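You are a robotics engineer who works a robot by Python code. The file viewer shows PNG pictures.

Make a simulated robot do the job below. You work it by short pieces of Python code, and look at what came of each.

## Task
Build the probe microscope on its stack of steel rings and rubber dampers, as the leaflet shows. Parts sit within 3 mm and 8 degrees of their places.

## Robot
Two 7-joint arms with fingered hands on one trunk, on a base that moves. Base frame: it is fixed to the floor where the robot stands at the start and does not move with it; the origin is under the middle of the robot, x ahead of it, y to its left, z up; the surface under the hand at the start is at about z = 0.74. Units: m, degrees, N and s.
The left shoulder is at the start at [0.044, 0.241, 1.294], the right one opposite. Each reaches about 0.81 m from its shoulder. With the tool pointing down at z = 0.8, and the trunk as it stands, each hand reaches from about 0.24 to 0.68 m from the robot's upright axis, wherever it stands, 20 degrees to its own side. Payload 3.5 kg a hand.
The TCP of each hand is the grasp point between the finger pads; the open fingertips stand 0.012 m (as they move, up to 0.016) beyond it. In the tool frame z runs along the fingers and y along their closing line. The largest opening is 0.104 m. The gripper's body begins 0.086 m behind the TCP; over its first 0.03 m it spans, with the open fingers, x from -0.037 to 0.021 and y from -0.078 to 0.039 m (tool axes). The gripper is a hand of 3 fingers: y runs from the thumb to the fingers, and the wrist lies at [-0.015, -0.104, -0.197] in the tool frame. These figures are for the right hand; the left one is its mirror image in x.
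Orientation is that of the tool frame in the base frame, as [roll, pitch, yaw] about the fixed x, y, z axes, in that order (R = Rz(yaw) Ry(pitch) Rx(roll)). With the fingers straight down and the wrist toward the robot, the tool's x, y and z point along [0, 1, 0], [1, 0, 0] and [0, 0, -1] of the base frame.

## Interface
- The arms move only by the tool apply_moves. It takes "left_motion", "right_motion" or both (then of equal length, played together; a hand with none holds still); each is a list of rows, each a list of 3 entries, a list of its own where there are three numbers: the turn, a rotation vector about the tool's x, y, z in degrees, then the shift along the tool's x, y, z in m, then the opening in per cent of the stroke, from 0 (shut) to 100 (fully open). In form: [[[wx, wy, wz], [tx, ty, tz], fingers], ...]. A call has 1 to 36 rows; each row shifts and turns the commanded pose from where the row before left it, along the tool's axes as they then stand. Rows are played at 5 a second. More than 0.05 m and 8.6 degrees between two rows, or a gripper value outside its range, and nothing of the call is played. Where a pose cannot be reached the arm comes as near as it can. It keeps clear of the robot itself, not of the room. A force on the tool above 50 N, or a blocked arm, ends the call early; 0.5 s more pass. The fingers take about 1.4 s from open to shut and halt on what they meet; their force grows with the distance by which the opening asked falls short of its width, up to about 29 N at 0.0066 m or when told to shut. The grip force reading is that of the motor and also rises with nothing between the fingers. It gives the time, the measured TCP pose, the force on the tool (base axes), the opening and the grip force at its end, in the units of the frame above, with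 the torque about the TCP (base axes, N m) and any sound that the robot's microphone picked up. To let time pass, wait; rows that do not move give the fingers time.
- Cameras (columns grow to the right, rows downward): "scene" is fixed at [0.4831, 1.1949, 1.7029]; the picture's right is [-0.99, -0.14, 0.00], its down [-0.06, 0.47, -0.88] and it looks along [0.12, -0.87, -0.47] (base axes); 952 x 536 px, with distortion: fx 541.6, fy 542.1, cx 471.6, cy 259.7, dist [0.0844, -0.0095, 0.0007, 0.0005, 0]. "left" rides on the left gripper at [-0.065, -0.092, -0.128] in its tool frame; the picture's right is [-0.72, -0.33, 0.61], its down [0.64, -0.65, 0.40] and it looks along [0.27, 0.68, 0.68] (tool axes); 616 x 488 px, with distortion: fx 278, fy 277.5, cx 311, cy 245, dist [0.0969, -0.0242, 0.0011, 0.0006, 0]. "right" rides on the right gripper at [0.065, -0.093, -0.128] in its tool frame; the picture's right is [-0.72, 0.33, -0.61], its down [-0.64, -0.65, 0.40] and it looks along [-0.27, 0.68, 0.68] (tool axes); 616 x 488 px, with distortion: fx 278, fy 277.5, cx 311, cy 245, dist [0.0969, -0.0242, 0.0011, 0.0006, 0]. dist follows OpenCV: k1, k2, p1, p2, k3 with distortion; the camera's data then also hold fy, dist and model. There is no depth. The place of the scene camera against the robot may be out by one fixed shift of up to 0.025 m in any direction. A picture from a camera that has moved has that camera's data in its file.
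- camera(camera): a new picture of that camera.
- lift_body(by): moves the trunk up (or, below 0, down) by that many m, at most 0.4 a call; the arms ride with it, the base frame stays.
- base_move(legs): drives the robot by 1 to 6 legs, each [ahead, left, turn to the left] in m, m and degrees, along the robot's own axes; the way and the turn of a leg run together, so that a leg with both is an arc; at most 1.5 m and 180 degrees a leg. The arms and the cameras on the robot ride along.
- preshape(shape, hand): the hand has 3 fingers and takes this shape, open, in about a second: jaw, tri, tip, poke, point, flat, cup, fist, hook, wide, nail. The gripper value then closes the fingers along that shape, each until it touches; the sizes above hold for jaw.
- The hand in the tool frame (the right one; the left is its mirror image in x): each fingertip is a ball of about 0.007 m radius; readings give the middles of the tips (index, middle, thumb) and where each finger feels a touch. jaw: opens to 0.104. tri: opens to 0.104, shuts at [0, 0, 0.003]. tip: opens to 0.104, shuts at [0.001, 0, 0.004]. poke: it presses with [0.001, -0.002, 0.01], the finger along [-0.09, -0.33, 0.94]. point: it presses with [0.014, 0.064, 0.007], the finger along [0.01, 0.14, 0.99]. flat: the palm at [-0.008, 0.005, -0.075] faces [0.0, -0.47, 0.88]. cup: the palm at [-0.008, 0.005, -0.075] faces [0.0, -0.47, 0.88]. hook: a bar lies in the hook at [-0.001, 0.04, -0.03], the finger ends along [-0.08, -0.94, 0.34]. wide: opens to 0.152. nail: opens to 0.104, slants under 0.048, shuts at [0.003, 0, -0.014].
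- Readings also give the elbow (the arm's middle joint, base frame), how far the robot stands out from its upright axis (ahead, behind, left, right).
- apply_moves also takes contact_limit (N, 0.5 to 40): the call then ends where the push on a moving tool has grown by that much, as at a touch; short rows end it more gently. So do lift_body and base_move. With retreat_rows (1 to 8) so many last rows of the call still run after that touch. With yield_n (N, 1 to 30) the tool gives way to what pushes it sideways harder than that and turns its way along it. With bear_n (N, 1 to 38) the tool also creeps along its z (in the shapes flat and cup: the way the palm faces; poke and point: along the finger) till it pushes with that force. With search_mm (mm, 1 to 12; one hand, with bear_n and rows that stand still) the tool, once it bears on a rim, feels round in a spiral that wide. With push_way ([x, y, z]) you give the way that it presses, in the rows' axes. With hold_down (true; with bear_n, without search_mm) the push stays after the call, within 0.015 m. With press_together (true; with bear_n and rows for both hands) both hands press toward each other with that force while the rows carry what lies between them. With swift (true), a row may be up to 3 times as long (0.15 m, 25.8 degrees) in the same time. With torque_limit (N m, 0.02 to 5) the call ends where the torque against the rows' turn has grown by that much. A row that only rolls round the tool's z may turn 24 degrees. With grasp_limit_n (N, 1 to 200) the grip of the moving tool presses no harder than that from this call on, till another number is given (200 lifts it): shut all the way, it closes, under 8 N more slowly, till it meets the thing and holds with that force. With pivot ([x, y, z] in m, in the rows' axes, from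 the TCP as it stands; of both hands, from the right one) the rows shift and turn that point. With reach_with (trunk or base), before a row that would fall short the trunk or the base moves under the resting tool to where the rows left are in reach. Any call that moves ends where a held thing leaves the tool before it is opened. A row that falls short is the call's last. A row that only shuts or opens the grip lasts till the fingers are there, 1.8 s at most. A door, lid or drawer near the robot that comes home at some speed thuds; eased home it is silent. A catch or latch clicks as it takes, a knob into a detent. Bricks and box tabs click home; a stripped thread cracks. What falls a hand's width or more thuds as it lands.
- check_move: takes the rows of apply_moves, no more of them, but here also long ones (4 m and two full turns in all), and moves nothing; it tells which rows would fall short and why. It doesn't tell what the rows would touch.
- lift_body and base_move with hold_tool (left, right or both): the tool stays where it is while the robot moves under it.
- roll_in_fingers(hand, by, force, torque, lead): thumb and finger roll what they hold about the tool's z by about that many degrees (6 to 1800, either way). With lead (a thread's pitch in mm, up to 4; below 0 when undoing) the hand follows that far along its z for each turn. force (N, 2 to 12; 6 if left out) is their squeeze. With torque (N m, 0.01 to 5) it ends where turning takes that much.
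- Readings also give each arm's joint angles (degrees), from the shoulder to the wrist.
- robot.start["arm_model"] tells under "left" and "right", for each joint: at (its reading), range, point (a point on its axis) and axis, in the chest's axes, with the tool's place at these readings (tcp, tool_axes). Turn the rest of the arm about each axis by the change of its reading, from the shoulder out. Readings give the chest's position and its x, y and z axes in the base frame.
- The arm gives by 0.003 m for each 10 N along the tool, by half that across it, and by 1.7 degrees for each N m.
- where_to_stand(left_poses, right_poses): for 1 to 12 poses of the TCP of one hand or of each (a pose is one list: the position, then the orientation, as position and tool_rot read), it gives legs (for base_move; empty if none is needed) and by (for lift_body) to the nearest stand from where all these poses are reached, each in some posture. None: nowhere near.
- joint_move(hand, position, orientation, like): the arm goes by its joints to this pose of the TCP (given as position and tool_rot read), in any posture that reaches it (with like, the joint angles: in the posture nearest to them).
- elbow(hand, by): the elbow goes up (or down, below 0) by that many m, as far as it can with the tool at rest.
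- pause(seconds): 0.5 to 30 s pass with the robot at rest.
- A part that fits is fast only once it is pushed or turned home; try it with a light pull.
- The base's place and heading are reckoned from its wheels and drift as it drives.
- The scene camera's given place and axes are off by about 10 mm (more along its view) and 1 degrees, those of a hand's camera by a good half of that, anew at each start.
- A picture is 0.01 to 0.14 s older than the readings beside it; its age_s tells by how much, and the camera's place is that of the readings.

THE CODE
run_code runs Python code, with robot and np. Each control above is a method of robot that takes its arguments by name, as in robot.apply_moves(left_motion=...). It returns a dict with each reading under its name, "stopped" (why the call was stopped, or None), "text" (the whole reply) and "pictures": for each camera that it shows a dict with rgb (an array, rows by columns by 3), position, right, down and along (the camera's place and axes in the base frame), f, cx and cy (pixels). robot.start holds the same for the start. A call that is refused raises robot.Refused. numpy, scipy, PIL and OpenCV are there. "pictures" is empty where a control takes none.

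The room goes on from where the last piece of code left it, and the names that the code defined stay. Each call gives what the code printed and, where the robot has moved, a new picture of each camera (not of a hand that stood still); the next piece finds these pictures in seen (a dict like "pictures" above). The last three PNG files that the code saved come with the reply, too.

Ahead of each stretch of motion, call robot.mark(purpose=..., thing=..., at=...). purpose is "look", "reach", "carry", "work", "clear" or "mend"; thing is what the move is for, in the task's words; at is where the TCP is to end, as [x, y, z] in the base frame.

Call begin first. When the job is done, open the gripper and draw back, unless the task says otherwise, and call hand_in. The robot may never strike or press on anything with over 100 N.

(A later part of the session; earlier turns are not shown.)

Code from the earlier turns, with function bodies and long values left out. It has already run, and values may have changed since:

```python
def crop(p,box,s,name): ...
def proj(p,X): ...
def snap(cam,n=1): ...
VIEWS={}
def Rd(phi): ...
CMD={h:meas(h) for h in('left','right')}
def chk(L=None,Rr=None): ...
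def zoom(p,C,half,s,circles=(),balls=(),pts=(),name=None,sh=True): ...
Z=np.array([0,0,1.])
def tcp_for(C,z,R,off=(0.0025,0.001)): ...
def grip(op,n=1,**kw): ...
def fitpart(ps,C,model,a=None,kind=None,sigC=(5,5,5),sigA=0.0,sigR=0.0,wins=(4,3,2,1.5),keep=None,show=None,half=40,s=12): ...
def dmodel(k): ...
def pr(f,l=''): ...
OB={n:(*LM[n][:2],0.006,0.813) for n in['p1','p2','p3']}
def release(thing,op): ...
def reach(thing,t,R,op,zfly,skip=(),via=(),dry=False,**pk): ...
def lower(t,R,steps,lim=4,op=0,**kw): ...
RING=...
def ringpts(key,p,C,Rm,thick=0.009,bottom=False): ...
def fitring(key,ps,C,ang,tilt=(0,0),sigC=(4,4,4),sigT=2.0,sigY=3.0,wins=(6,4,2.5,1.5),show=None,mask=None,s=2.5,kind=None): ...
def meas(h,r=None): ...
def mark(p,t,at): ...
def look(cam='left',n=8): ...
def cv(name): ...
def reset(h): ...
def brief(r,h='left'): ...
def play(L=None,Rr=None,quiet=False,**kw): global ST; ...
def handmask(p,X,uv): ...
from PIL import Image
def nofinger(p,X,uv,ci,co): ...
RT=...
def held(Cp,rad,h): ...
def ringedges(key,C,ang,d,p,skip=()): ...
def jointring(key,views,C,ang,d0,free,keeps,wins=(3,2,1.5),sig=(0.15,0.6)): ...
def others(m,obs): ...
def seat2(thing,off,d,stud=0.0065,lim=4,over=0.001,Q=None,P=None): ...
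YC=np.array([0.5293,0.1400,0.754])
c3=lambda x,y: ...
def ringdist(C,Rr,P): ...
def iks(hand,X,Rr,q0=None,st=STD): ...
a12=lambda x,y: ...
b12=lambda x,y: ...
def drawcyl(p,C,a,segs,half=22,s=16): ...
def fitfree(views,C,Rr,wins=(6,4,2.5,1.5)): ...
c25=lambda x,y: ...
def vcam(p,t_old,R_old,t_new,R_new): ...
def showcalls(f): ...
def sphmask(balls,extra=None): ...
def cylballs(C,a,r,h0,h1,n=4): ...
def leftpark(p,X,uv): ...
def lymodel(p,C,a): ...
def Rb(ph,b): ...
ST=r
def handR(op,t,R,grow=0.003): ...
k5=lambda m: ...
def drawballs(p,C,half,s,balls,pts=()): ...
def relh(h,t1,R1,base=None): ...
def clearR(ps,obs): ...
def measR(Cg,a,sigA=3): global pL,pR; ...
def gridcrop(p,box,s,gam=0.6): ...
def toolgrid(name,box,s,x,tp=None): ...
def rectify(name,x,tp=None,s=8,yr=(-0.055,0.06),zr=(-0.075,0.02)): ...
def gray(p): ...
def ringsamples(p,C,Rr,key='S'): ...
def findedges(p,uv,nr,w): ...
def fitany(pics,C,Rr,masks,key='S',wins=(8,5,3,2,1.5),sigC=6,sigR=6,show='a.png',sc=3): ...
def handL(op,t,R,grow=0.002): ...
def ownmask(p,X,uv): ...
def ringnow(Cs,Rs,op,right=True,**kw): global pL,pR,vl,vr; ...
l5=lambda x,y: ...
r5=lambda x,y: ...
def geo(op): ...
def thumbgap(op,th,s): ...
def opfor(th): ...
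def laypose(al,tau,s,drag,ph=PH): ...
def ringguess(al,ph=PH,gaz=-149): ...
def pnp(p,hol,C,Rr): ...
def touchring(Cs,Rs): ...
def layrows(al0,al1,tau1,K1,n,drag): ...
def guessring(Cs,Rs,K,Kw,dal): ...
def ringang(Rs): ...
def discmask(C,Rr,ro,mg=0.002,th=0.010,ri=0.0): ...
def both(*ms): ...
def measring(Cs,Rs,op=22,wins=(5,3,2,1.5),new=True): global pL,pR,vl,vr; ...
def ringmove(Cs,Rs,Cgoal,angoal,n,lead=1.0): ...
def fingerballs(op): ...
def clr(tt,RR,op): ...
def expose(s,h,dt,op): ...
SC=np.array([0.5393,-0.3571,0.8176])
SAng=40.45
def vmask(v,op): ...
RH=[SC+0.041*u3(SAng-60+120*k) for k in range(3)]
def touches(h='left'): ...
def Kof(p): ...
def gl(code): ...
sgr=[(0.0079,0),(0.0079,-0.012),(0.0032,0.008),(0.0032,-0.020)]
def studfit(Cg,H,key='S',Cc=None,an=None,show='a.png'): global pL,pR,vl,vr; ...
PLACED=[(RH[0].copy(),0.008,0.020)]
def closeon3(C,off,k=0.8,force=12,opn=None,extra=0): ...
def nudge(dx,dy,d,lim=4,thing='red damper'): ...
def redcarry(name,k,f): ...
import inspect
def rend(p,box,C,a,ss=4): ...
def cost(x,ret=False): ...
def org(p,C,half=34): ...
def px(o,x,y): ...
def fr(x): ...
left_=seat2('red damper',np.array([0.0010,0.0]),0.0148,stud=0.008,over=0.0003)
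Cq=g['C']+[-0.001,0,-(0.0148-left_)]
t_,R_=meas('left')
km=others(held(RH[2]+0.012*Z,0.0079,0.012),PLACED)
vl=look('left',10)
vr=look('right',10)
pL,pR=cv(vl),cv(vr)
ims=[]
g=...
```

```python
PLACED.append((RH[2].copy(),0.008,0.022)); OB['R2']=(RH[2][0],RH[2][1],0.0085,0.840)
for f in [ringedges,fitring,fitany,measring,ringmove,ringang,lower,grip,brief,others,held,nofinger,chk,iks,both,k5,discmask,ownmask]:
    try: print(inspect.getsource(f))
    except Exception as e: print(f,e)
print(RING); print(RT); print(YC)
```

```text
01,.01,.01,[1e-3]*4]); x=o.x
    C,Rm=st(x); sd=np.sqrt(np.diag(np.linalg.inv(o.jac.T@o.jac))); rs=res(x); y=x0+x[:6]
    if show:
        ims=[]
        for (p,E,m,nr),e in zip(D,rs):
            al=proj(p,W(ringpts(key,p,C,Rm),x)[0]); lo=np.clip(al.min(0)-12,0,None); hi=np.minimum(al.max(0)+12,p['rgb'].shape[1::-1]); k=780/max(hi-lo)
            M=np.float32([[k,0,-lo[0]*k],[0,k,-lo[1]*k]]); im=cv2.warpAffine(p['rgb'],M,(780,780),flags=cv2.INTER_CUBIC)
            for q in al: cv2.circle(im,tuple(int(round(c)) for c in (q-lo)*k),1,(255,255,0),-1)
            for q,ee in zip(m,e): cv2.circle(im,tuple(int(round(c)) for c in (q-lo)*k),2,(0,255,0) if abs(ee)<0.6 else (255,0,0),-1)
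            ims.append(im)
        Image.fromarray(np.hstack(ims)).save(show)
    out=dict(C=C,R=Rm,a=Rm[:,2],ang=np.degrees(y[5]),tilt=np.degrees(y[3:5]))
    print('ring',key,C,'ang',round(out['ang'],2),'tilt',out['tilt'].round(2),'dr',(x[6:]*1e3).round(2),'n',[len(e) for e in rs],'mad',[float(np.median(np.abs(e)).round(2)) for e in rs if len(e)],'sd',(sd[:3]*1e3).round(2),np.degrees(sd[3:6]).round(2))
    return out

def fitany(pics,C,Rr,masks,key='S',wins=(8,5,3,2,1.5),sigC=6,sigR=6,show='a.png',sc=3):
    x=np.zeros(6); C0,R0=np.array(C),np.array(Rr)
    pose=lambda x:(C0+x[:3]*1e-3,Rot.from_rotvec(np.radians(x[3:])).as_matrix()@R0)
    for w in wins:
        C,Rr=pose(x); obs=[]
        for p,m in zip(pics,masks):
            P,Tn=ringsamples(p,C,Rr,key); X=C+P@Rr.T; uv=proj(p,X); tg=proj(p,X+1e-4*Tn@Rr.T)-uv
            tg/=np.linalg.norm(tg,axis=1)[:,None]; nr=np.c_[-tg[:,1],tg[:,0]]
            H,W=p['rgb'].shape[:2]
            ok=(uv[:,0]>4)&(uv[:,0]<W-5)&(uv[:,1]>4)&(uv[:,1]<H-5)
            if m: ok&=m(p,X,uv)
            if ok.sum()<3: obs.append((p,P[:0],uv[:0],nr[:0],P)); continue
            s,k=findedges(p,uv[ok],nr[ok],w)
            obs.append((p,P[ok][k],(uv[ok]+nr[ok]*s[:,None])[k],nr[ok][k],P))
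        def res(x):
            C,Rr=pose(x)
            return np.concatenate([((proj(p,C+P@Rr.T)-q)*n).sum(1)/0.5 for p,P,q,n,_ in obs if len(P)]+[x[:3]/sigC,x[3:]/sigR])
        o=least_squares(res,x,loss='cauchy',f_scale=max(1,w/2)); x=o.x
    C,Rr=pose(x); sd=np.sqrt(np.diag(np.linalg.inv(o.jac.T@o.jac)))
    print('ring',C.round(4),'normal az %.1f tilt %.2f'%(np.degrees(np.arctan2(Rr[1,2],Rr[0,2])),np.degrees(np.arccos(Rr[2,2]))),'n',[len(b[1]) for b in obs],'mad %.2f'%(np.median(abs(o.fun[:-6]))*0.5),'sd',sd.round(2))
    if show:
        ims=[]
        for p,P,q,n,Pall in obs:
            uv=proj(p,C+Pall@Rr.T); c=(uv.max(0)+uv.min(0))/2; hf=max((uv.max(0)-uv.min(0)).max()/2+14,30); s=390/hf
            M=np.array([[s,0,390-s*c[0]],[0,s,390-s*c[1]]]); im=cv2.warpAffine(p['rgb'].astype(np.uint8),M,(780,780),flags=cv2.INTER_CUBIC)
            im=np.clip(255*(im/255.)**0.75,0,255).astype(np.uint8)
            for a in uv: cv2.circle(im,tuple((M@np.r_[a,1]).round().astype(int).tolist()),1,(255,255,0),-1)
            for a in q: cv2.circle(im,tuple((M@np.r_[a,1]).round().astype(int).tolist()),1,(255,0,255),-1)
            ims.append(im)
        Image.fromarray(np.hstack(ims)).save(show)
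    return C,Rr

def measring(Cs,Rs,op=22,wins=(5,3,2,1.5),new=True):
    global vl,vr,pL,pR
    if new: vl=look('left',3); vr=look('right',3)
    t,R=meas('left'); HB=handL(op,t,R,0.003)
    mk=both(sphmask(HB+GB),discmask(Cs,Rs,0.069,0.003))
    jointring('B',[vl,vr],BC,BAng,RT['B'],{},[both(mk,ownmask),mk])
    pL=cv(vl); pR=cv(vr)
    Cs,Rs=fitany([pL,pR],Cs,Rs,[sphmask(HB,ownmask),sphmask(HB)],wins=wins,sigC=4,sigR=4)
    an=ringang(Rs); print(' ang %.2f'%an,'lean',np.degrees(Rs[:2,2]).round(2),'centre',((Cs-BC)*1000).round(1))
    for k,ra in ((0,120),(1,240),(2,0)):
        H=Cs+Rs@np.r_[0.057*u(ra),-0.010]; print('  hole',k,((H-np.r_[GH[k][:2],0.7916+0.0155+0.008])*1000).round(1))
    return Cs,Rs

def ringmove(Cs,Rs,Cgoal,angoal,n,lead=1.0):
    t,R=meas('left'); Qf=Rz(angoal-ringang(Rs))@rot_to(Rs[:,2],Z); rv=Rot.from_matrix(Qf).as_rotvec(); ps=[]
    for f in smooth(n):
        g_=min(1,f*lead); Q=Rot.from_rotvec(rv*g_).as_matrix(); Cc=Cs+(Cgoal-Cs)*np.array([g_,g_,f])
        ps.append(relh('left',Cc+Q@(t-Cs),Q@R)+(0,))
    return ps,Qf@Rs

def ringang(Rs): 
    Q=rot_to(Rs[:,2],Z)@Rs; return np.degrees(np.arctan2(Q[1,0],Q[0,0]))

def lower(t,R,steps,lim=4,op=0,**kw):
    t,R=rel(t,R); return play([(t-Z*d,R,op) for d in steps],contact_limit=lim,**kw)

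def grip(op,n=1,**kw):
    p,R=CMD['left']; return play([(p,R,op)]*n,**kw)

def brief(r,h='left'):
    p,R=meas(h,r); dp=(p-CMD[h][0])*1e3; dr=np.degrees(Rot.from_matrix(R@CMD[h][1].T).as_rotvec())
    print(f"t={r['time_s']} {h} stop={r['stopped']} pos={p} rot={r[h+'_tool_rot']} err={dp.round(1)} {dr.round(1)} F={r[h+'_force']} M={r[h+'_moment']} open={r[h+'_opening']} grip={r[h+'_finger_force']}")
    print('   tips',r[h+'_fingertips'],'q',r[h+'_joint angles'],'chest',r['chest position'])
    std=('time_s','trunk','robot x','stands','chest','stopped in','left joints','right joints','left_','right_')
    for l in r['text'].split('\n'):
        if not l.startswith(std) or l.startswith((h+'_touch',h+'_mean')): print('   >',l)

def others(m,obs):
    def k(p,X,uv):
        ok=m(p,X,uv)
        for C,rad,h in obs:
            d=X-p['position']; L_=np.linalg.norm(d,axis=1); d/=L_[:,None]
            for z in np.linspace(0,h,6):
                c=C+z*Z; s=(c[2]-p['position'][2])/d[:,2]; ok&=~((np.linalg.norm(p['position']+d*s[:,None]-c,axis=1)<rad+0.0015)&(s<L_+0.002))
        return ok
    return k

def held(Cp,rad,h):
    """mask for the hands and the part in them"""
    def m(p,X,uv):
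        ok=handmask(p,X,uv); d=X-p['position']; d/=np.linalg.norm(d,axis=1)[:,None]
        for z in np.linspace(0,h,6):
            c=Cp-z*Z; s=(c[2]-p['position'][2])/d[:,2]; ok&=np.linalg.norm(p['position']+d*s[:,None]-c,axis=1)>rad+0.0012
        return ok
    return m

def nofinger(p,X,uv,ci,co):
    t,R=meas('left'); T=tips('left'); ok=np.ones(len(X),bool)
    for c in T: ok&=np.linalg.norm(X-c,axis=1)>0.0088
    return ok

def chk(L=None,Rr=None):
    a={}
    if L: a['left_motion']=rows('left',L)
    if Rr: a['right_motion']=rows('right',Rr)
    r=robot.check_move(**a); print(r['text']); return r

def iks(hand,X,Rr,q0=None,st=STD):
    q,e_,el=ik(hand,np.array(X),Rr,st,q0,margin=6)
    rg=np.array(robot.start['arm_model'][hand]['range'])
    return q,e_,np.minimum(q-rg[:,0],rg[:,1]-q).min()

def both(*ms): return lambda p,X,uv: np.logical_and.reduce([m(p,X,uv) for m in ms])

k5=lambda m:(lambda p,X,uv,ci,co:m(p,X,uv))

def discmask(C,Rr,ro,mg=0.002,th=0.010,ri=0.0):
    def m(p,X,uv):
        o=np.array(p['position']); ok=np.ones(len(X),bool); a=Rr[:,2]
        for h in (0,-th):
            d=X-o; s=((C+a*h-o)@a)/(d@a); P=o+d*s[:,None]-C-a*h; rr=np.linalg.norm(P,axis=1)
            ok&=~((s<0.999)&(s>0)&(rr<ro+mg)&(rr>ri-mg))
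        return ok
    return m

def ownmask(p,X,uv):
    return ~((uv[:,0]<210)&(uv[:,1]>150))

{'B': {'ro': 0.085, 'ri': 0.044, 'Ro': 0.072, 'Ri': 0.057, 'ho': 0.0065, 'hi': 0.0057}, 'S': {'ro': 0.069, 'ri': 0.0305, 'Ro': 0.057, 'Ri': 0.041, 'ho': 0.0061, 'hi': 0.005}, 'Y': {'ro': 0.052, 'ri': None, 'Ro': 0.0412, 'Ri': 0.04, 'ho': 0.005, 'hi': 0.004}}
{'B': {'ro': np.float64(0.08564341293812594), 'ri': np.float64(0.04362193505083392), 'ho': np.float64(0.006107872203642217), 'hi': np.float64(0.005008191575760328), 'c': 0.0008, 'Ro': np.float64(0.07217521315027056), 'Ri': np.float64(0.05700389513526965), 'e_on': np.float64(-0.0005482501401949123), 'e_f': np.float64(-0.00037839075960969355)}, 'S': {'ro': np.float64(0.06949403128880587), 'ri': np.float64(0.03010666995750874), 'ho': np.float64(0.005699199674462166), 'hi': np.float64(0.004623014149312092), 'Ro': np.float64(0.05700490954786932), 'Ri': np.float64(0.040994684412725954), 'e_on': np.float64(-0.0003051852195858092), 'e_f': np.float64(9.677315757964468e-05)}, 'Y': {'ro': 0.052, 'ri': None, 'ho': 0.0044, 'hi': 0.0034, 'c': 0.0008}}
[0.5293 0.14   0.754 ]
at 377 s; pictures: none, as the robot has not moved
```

```python
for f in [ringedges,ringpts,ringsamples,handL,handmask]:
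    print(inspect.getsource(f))
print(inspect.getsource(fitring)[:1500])
cand=[]
for n,V in VIEWS.items():
    if V['cam']=='scene' or 'ep' not in V: continue
    try: p=cv(n)
    except Exception as e: continue
    d=YC-p['position']
    if d@p['along']<0.05: continue
    uv=proj(p,YC)[0]
    if 60<uv[0]<556 and 60<uv[1]<430: cand.append((round(float(np.linalg.norm(d)),3),n,uv.round().tolist(),V['ep']))
print(sorted(cand)[:25])
```

```text
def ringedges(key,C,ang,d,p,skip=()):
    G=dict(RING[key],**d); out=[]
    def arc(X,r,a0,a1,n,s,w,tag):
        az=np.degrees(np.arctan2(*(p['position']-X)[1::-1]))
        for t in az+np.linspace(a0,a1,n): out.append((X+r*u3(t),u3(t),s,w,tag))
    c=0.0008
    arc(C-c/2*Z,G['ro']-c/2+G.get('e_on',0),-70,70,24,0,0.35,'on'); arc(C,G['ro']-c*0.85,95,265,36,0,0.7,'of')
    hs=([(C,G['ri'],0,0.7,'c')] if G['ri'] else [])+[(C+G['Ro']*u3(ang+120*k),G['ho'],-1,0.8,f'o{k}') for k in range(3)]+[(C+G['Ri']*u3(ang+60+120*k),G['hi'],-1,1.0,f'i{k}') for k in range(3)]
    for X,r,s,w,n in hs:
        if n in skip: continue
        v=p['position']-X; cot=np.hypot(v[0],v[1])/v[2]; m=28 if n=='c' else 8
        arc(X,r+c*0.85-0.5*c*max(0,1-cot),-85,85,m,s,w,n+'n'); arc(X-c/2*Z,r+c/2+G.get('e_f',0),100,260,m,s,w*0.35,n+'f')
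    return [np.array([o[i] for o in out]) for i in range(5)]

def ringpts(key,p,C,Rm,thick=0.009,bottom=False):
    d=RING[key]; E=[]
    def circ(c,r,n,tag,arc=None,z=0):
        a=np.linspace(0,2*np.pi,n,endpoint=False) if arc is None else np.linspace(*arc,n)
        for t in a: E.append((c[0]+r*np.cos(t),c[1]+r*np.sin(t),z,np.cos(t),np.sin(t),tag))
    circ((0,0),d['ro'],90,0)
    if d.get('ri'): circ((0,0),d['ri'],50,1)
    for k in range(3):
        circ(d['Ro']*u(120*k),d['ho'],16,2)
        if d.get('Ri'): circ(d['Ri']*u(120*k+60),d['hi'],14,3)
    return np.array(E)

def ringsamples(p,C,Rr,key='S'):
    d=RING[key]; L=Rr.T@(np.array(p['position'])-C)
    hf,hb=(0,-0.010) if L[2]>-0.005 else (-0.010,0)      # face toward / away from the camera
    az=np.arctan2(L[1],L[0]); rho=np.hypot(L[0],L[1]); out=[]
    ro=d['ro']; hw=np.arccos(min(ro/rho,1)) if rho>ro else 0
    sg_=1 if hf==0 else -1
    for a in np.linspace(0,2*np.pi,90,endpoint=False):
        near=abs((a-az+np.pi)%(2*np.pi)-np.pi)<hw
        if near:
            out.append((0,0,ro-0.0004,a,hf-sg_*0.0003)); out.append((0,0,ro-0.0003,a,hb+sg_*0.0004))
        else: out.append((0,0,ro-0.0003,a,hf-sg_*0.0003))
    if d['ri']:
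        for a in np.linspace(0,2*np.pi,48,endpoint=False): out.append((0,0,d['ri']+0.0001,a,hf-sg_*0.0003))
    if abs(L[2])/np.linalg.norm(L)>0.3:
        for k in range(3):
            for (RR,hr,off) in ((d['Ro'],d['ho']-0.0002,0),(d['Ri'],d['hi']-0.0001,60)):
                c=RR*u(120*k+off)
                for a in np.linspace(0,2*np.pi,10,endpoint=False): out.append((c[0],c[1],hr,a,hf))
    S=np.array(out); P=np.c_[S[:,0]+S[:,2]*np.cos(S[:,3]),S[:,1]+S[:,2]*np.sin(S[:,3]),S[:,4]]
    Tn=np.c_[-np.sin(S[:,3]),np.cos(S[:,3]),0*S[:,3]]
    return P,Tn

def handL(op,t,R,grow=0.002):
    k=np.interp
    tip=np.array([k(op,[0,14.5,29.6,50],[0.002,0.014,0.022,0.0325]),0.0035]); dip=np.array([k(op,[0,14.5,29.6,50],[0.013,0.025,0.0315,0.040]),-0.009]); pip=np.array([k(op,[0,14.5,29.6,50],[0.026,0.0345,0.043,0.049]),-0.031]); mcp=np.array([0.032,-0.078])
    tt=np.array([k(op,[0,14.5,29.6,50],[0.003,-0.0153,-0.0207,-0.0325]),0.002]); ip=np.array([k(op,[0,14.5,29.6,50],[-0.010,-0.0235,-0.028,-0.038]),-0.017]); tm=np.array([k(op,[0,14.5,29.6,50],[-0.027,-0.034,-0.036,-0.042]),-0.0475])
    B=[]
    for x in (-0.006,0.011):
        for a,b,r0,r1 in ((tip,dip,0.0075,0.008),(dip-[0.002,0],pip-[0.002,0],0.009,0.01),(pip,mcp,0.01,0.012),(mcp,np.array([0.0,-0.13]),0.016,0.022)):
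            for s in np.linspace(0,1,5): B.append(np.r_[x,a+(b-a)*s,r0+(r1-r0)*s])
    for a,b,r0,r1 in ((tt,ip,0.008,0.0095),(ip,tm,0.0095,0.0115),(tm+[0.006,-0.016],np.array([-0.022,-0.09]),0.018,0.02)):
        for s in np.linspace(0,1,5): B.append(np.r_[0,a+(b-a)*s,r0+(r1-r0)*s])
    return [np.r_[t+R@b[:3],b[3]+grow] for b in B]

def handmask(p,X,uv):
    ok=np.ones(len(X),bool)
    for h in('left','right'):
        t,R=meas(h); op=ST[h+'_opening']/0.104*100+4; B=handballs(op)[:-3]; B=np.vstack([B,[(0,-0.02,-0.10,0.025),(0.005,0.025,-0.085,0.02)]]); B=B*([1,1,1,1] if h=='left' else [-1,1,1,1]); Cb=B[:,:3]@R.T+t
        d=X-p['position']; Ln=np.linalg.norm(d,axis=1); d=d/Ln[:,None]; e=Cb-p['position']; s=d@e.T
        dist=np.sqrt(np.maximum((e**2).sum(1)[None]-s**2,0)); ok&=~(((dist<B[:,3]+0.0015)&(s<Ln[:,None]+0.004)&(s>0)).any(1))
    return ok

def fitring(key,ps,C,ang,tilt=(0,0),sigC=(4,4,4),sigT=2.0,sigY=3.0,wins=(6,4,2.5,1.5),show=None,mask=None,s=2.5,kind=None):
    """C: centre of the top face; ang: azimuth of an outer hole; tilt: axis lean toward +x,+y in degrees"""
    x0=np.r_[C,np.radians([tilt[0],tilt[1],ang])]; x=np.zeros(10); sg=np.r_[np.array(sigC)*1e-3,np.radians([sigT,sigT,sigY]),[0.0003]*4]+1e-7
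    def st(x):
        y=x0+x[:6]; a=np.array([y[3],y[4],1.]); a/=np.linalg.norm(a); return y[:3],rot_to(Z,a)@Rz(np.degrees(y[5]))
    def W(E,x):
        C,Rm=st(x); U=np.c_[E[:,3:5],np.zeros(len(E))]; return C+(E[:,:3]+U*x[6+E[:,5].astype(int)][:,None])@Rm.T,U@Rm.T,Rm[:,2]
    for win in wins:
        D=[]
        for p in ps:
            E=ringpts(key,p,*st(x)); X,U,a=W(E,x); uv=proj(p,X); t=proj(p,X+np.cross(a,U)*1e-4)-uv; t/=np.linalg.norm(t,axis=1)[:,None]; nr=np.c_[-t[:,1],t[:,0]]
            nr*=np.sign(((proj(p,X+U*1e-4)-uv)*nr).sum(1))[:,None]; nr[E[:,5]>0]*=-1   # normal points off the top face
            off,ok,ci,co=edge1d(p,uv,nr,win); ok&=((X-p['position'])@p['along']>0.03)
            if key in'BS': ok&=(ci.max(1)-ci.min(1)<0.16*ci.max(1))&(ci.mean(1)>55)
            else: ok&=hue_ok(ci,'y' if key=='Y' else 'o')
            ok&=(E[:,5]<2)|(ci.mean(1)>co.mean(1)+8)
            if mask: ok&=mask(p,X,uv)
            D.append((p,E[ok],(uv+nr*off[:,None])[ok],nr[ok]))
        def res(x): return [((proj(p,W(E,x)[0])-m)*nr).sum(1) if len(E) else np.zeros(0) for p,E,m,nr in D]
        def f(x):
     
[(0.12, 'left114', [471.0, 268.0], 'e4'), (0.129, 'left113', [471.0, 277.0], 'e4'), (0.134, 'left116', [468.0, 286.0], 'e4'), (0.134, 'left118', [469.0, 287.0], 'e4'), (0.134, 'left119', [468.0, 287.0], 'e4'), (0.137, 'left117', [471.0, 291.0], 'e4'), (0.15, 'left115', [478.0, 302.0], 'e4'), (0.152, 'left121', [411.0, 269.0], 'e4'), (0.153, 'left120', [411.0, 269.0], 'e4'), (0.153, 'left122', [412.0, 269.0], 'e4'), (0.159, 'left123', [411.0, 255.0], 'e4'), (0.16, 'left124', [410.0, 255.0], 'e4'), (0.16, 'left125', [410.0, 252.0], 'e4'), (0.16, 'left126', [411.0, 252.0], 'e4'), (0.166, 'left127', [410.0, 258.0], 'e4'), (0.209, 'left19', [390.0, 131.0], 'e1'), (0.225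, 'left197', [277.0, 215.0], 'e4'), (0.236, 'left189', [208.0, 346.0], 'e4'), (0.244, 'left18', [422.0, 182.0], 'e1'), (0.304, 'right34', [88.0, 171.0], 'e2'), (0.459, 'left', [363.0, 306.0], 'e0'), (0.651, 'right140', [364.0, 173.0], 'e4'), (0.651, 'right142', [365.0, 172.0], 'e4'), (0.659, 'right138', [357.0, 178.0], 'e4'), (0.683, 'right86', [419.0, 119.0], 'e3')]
at 377 s; pictures: none, as the robot has not moved
```

```python
ims=[zoom(cv(n),YC+0.005*Z,h,400/h,circles=[(YC,0.052),(YC+0.014*Z,0.019),(YC+0.014*Z,0.013)]) for n,h in(('left197',85),('left19',90))]
Image.fromarray(np.hstack(ims)).save('a.png')
ps_=snap('scene',24); crop(ps_,(235,245,415,445),6,'b.png')
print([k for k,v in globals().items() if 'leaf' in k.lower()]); import os; print([f for f in os.listdir('.') if f.endswith('png')])
```

```text
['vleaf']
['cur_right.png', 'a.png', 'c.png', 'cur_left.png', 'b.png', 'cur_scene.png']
at 377 s; pictures: a.png, b.png
```

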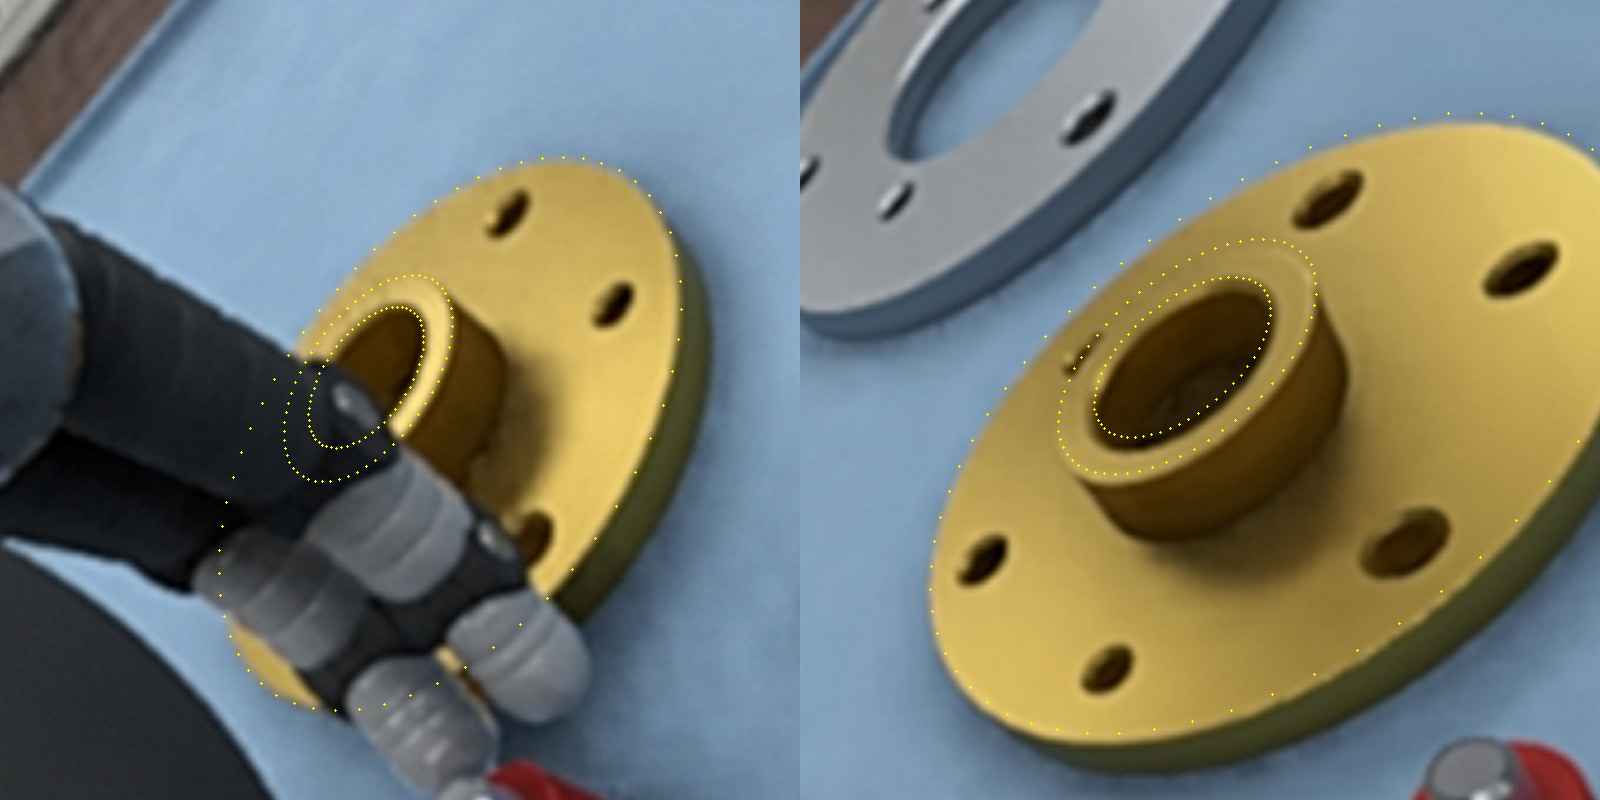

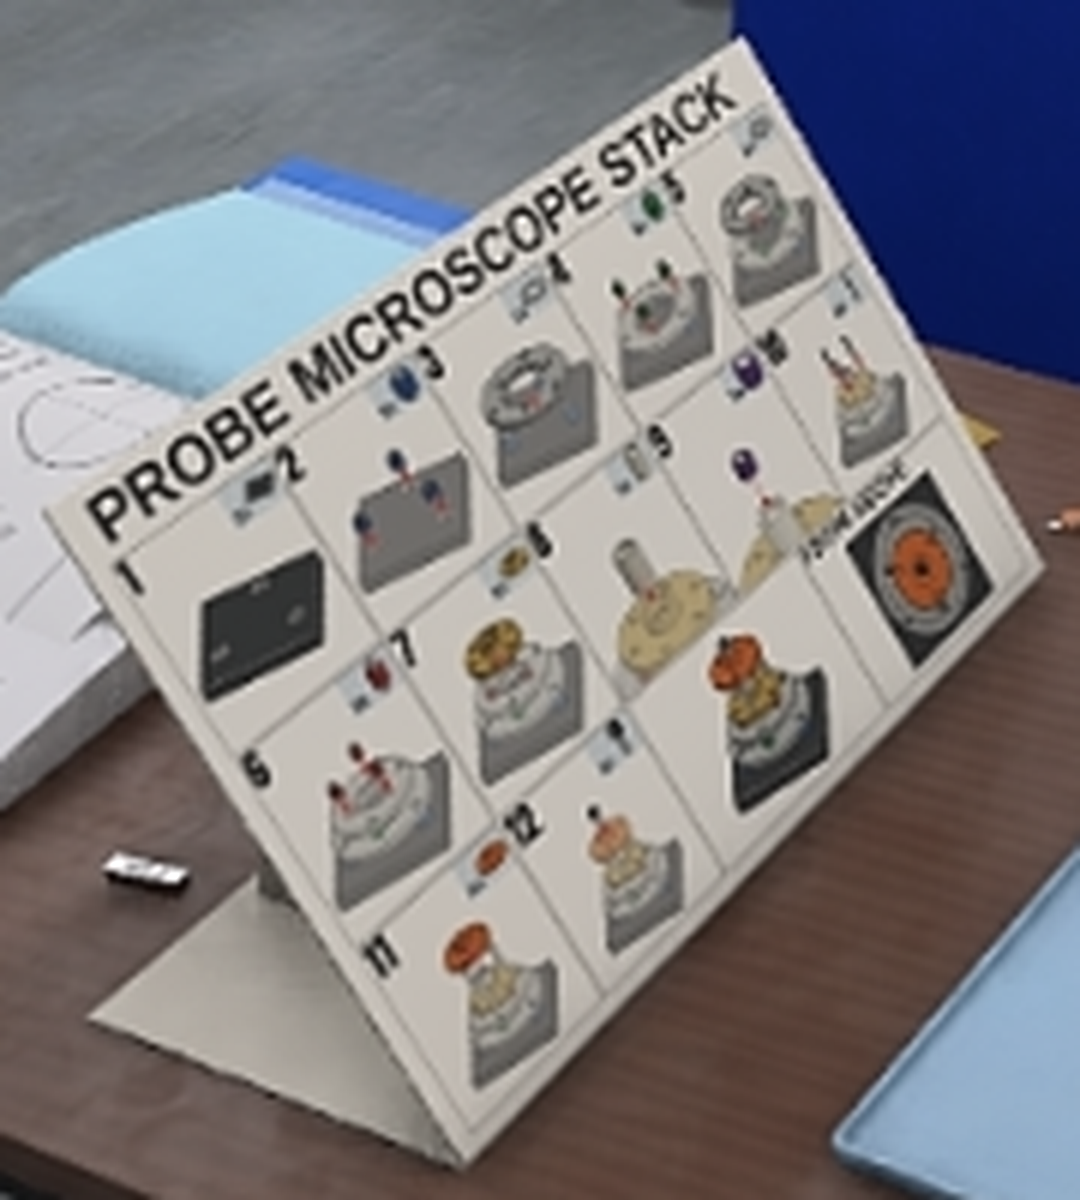

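```python
print(np.array(robot.start['arm_model']['left']['range']))
q0=np.array(ST['left_joint angles'])
for ph in(-10,5,20):
    q=q0.copy(); print('phi',ph)
    W=[(np.array([0.503,-0.388,0.87]),-55),(np.array([0.53,0.14,0.85]),ph),(np.array([0.53,0.14,0.768]),ph),(np.array([0.47,-0.05,0.79]),ph-30),(np.array([0.5,-0.22,0.87]),ph-60),(np.array([0.537,-0.357,0.865]),ph-71)]
    for (a,pa),(b,pb) in zip(W,W[1:]):
        for s in(0.33,0.66,1): q,e_,mg=iks('left',a+(b-a)*s,Rd(pa+(pb-pa)*s),q)
        print('  ',b,q.round(0),np.round(e_,4),round(mg))
```

```text
[[ -66.  170.]
 [ -23.  147.]
 [-147.  147.]
 [   2.  144.]
 [-164.  164.]
 [-115.  115.]
 [-172.  172.]]
phi -10
   [0.53 0.14 0.85] [-26.  36.  49. 121.  48. -73.   7.] 0.0002 23
   [0.53  0.14  0.768] [-24.  31.  40. 111.  42. -60.   1.] 0.0 33
   [ 0.47 -0.05  0.79] [-18.  32.  17. 130.  38. -68.  -0.] 0.0001 14
   [ 0.5  -0.22  0.87] [ 26.  31. -10. 118.  48. -87. -10.] 0.0001 26
   [ 0.537 -0.357  0.865] [ 48.  15. -24.  87.  45. -83. -23.] 0.0001 32
phi 5
   [0.53 0.14 0.85] [-25.  36.  45. 125.  35. -77.  26.] 0.0002 19
   [0.53  0.14  0.768] [-24.  30.  36. 115.  28. -64.  23.] 0.0 29
   [ 0.47 -0.05  0.79] [-17.  31.  13. 133.  23. -71.  19.] 0.0001 11
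   [ 0.5  -0.22  0.87] [ 24.  29. -12. 122.  36. -89.   5.] 0.0001 22
   [ 0.537 -0.357  0.865] [ 45.  15. -25.  93.  34. -82.  -6.] 0.0001 33
phi 20
   [0.53 0.14 0.85] [-22.  37.  40. 127.  25. -85.  44.] 0.0002 17
   [0.53  0.14  0.768] [-22.  31.  31. 117.  16. -71.  44.] 0.0 27
   [ 0.47 -0.05  0.79] [-15.  31.   6. 135.  10. -78.  38.] 0.0001 9
   [ 0.5  -0.22  0.87] [ 24.  27. -16. 125.  23. -93.  20.] 0.0001 19
   [ 0.537 -0.357  0.865] [ 43.  13. -27.  97.  22. -84.  11.] 0.0001 31
at 377 s; pictures: none, as the robot has not moved
```

```python
YC=np.array([0.5295,0.140,0.7548]); R=Rd(5)
t=tcp_for(YC,0.7725,R,(0.003,0.0))
r=reach('brass plate',t,R,56,0.868,skip=['ST','S2','Y','R2'],via=[[0.535,-0.02,0.868]])
vl=look('left',5); pL=cv(vl)
t_,R_=meas('left'); HB=handL(56,t_,R_,0.002)
hub=lambda C:others(lambda p,X,uv:np.ones(len(X),bool),[(C,0.0185,0.014)])
fy=fitring('Y',[pL],YC,51.7,sigC=(4,4,0.4),sigT=0.2,mask=both(sphmask(HB,ownmask),hub(YC)),show='a.png')
print((R_.T@(fy['C']-t_)*1e3).round(1))
```

```text
19 rows, clearance [(9.2, 'Yh'), (18.4, 'R1'), (39.4, 'R0'), (44.1, 'p3')]
t=381.4 left stop=None pos=[0.532  0.1396 0.7716] rot=[179.7, 0.0, 95.8] err=[ 2.2  2.6 -0.9] [ 0.  -0.3  0.2] F=[0.1, 0.0, -0.8] M=[0.01, 0.05, 0.01] open=0.0564 grip=0.0
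   tips [[-0.006, 0.035, 0.0043], [0.0113, 0.0359, 0.0043], [0.0008, -0.0377, 0.0033]] q [-36.1, 43.8, 32.1, 115.8, 28.5, -55.3, 41.9] chest [0.0222, -0.1953, 1.1741]
ring Y [0.5298 0.1392 0.7556] ang 51.67 tilt [-0.17 -0.2 ] dr [-0.1   0.    0.04  0.22] n [110] mad [0.15] sd [0.1  0.09 0.16] [0.09 0.09 0.07]
[-0.3 -2.3 16. ]
at 381 s; pictures: scene, left, a.png
```

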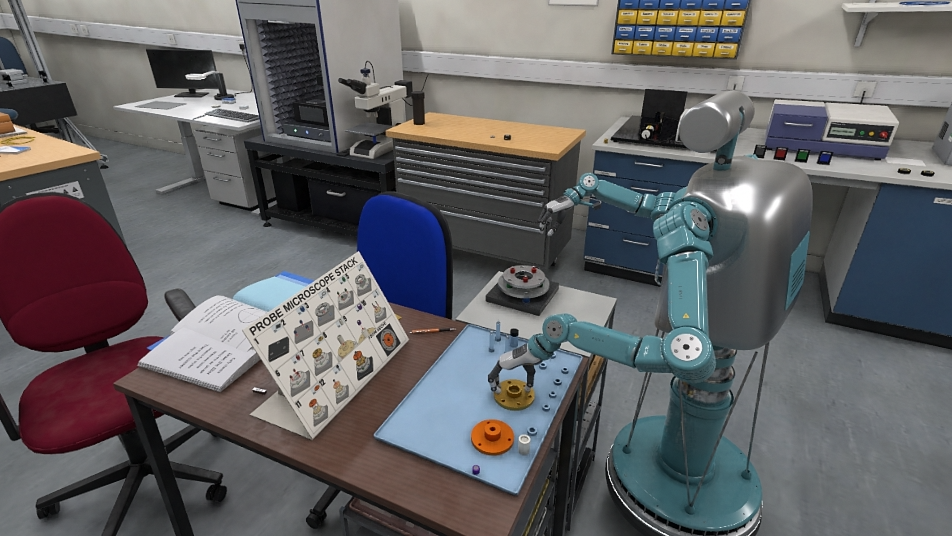

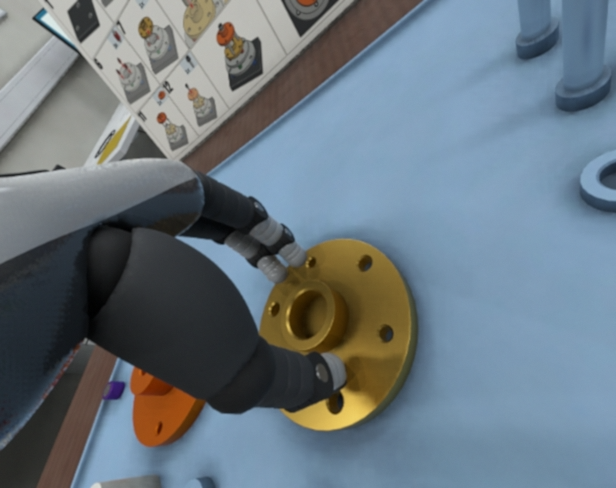

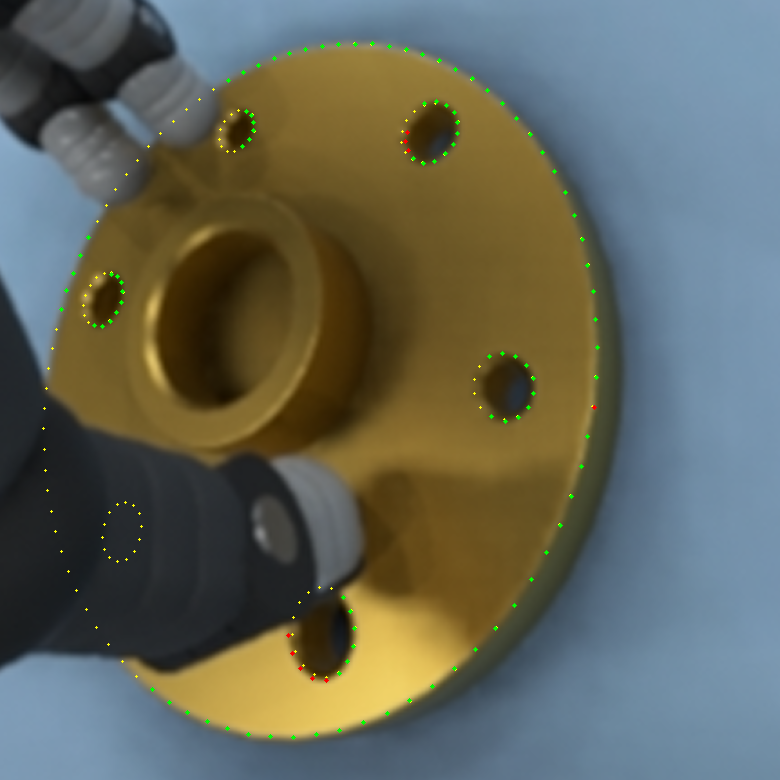

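```python
t_,R_=meas('left'); dl=R_.T@(fy['C']-t_)-np.array([0.003,-0.0005,0.016]); dw=R_@dl; dw[2]=0
p,Q=CMD['left']; mark('reach','brass plate',p+dw-0.004*Z)
r=play([(p+dw*0.8-0.001*Z,Q,56),(p+dw-0.0025*Z,Q,52),(p+dw-0.0040*Z,Q,50)],contact_limit=2.0)
vl=look('left',5); pL=cv(vl)
t_,R_=meas('left'); HB=handL(50,t_,R_,0.002)
fy=fitring('Y',[pL],fy['C'],51.7,sigC=(3,3,2),sigT=0.2,mask=both(sphmask(HB,ownmask),hub(YC)),show='a.png')
print((R_.T@(fy['C']-t_)*1e3).round(1))
```

```text
t=382.4 left stop=None pos=[0.5298 0.1347 0.7674] rot=[179.7, 0.0, 95.8] err=[ 0.  -0.2 -0.5] [ 0.1 -0.1  0.3] F=[-0.1, -0.6, 0.1] M=[0.02, -0.02, -0.01] open=0.0521 grip=0.0
   tips [[-0.0061, 0.0331, 0.004], [0.0112, 0.0339, 0.0043], [-0.0001, -0.0326, 0.0031]] q [-35.6, 43.2, 31.1, 116.0, 27.3, -55.4, 42.4] chest [0.0222, -0.1953, 1.1741]
ring Y [0.5294 0.1409 0.754 ] ang 51.53 tilt [-0.   -0.09] dr [-0.12 -0.    0.01  0.24] n [95] mad [0.14] sd [0.12 0.12 0.2 ] [0.09 0.1  0.08]
[ 6.3  0.1 13.4]
at 382 s; pictures: scene, left, a.png
```

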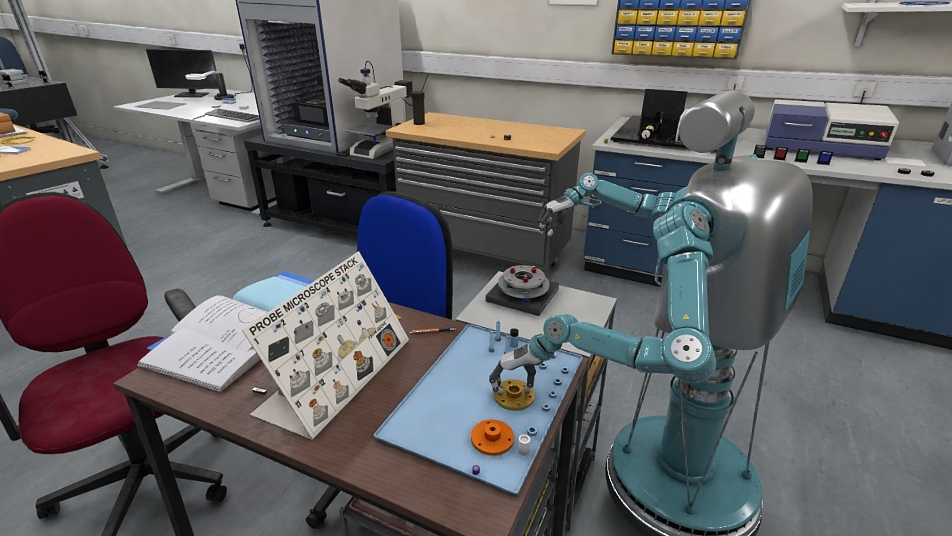

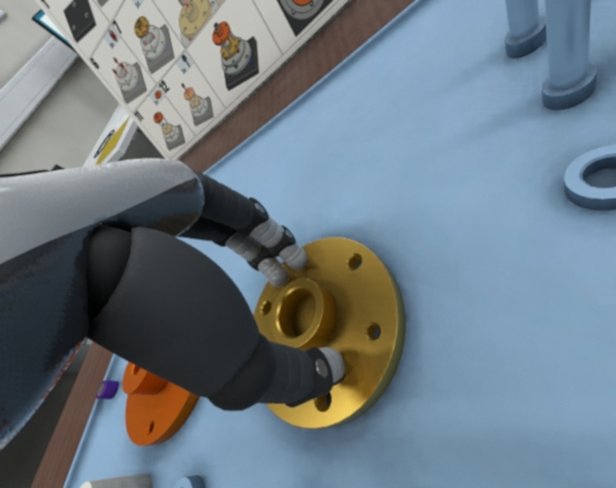

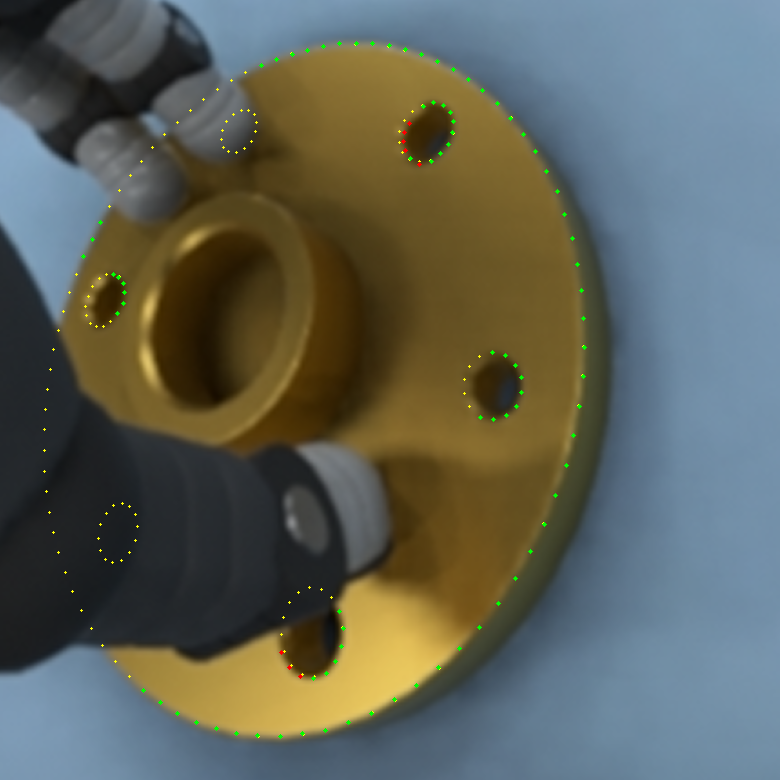

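```python
t_,R_=meas('left'); dw=R_@np.array([0.0033,0.0003,0.0009]); p,Q=CMD['left']
r=play([(p+dw,Q,46),(p+dw,Q,0),(p+dw,Q,0),(p+dw,Q,0)],grasp_limit_n=26)
vl=look('left',5); pL=cv(vl)
t_,R_=meas('left'); HB=handL(34,t_,R_,0.002)
fy=fitring('Y',[pL],fy['C'],51.7,sigC=(3,3,2),sigT=0.5,mask=both(sphmask(HB,ownmask),hub(YC)),show='a.png')
LY0=R_.T@(fy['C']-t_); print((LY0*1e3).round(1))
```

```text
t=384.7 left stop=None pos=[0.5296 0.1394 0.7684] rot=[179.7, 0.0, 95.8] err=[-0.1  1.2  1.6] [ 0.1 -0.1  0.2] F=[-0.4, -0.1, 0.3] M=[-0.03, -0.02, 0.02] open=0.0291 grip=21.7
   tips [[-0.006, 0.0214, 0.0039], [0.0111, 0.0212, 0.0044], [-0.0001, -0.0251, 0.0028]] q [-36.1, 43.1, 31.6, 115.8, 27.7, -54.9, 42.0] chest [0.0222, -0.1954, 1.1741]
   > left_mean force: [-0.24, -0.05, -0.09]
   > left_touch: [[-0.004, 0.0164, 0.004], [0.0087, 0.0155, 0.0043], [-0.0008, -0.0205, 0.0026]]
ring Y [0.5302 0.1403 0.7541] ang 51.34 tilt [ 0.01 -0.4 ] dr [-0.07  0.    0.27  0.27] n [106] mad [0.12] sd [0.09 0.09 0.15] [0.09 0.11 0.08]
[ 0.9  0.7 14.3]
at 385 s; pictures: scene, left, a.png
```

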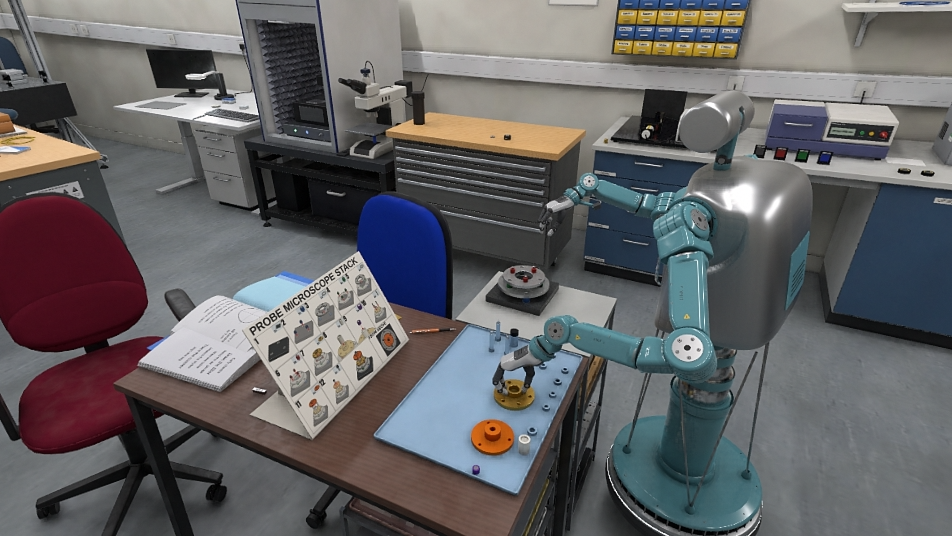

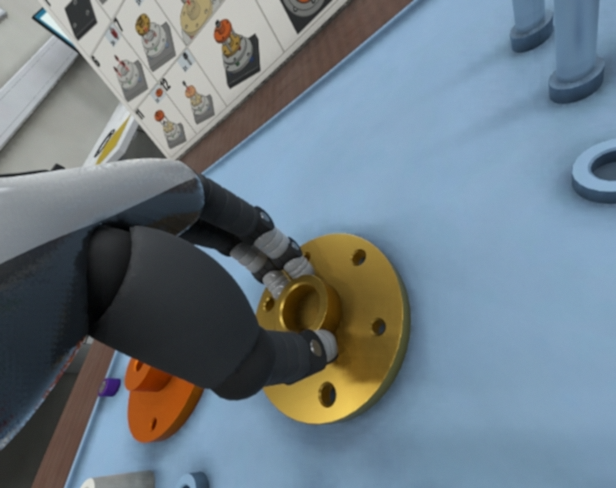

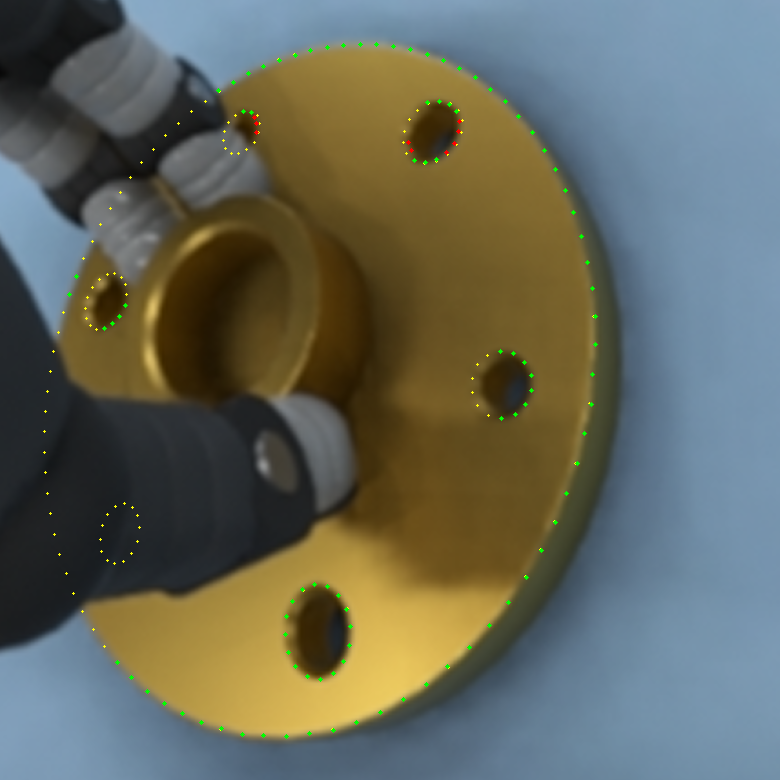

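```python
p,Q=CMD['left']
r=play([(p,Q,0),(p-0.001*Z,Q,0),(p-0.002*Z,Q,0),(p-0.003*Z,Q,0)],grasp_limit_n=2,contact_limit=6)
vl=look('left',4); pL=cv(vl); t_,R_=meas('left')
fy=fitring('Y',[pL],fy['C'],51.4,sigC=(3,3,2),sigT=0.5,mask=both(sphmask(handL(34,t_,R_,0.002),ownmask),hub(YC)))
print((R_.T@(fy['C']-t_)*1e3).round(1))
```

```text
t=386.5 left stop=stopped in row 4 (left hand): the force on the tool changed by as much as was asked; the commanded pose now lies on the row's line, as far along as the tool got pos=[0.5291 0.137  0.7677] rot=[179.7, 0.0, 95.8] err=[-0.6 -1.5  3.4] [ 0.  -0.1  0.2] F=[0.5, 0.8, 2.6] M=[0.0, 0.02, 0.01] open=0.0303 grip=2.2
   tips [[-0.0073, 0.0209, 0.0035], [0.0111, 0.0212, 0.0044], [-0.0002, -0.0269, 0.0028]] q [-35.9, 43.2, 31.5, 115.6, 27.8, -55.0, 41.9] chest [0.0219, -0.1955, 1.1741]
   > left_touch: [[-0.0052, 0.0158, 0.004], [0.0089, 0.0157, 0.0047], [0.0001, -0.022, 0.0053]]
ring Y [0.5301 0.1409 0.7557] ang 51.33 tilt [ 0.05 -0.18] dr [-0.09  0.    0.28  0.3 ] n [98] mad [0.14] sd [0.09 0.09 0.15] [0.11 0.13 0.08]
[ 3.8  1.4 12. ]
at 387 s; pictures: scene
```

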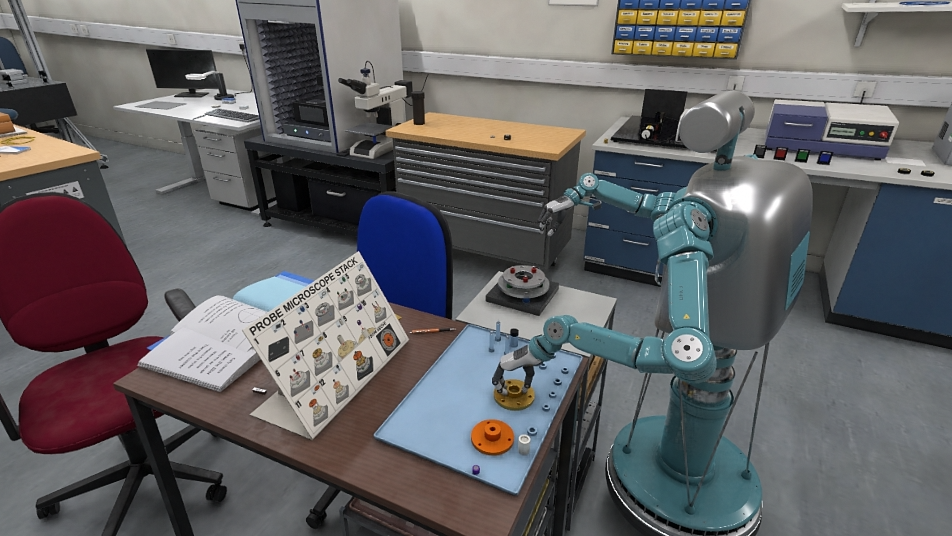

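```python
for n in [k for k in VIEWS if k.startswith('left')][-9:]:
    V=VIEWS[n]; print(n,(V['R'].T@(V['p']['position']-V['t'])*1e3).round(1),(V['R'].T@V['p']['along']).round(4))
r=robot.camera(camera='left'); print(r.get('left_position'),ST['left_position'],r.get('time_s'),list(r.keys())[:8])
a,b=[k for k in VIEWS if k.startswith('left')][-2:]
A,B=[VIEWS[k]['p']['rgb'][220:440,230:430].astype(np.float32) for k in(a,b)]
im=np.stack([A.mean(2),B.mean(2),B.mean(2)],2); Image.fromarray(np.clip(im*1.4,0,255).astype(np.uint8)).resize((900,990),Image.BICUBIC).save('a.png')
```

```text
left206 [ -64.2  -91.5 -128.1] [0.2683 0.6848 0.6775]
left207 [ -65.2  -92.1 -126.6] [0.2696 0.6826 0.6792]
left209 [ -62.6  -93.  -126.3] [0.2712 0.6825 0.6787]
left211 [ -62.6  -93.1 -126.3] [0.271  0.6826 0.6787]
left213 [ -62.6  -93.1 -126.3] [0.271  0.6826 0.6787]
left215 [ -66.3  -91.6 -128.5] [0.2671 0.6855 0.6773]
left216 [ -63.3  -91.4 -127.3] [0.2672 0.6841 0.6787]
left217 [ -65.6  -91.5 -126.1] [0.2674 0.685  0.6777]
left218 [ -62.5  -90.  -128.7] [0.2647 0.684  0.6799]
None [0.5176, 0.1421, 0.7677] None ['stopped', 'text', 'taken', 'pictures']
at 387 s; pictures: a.png
```

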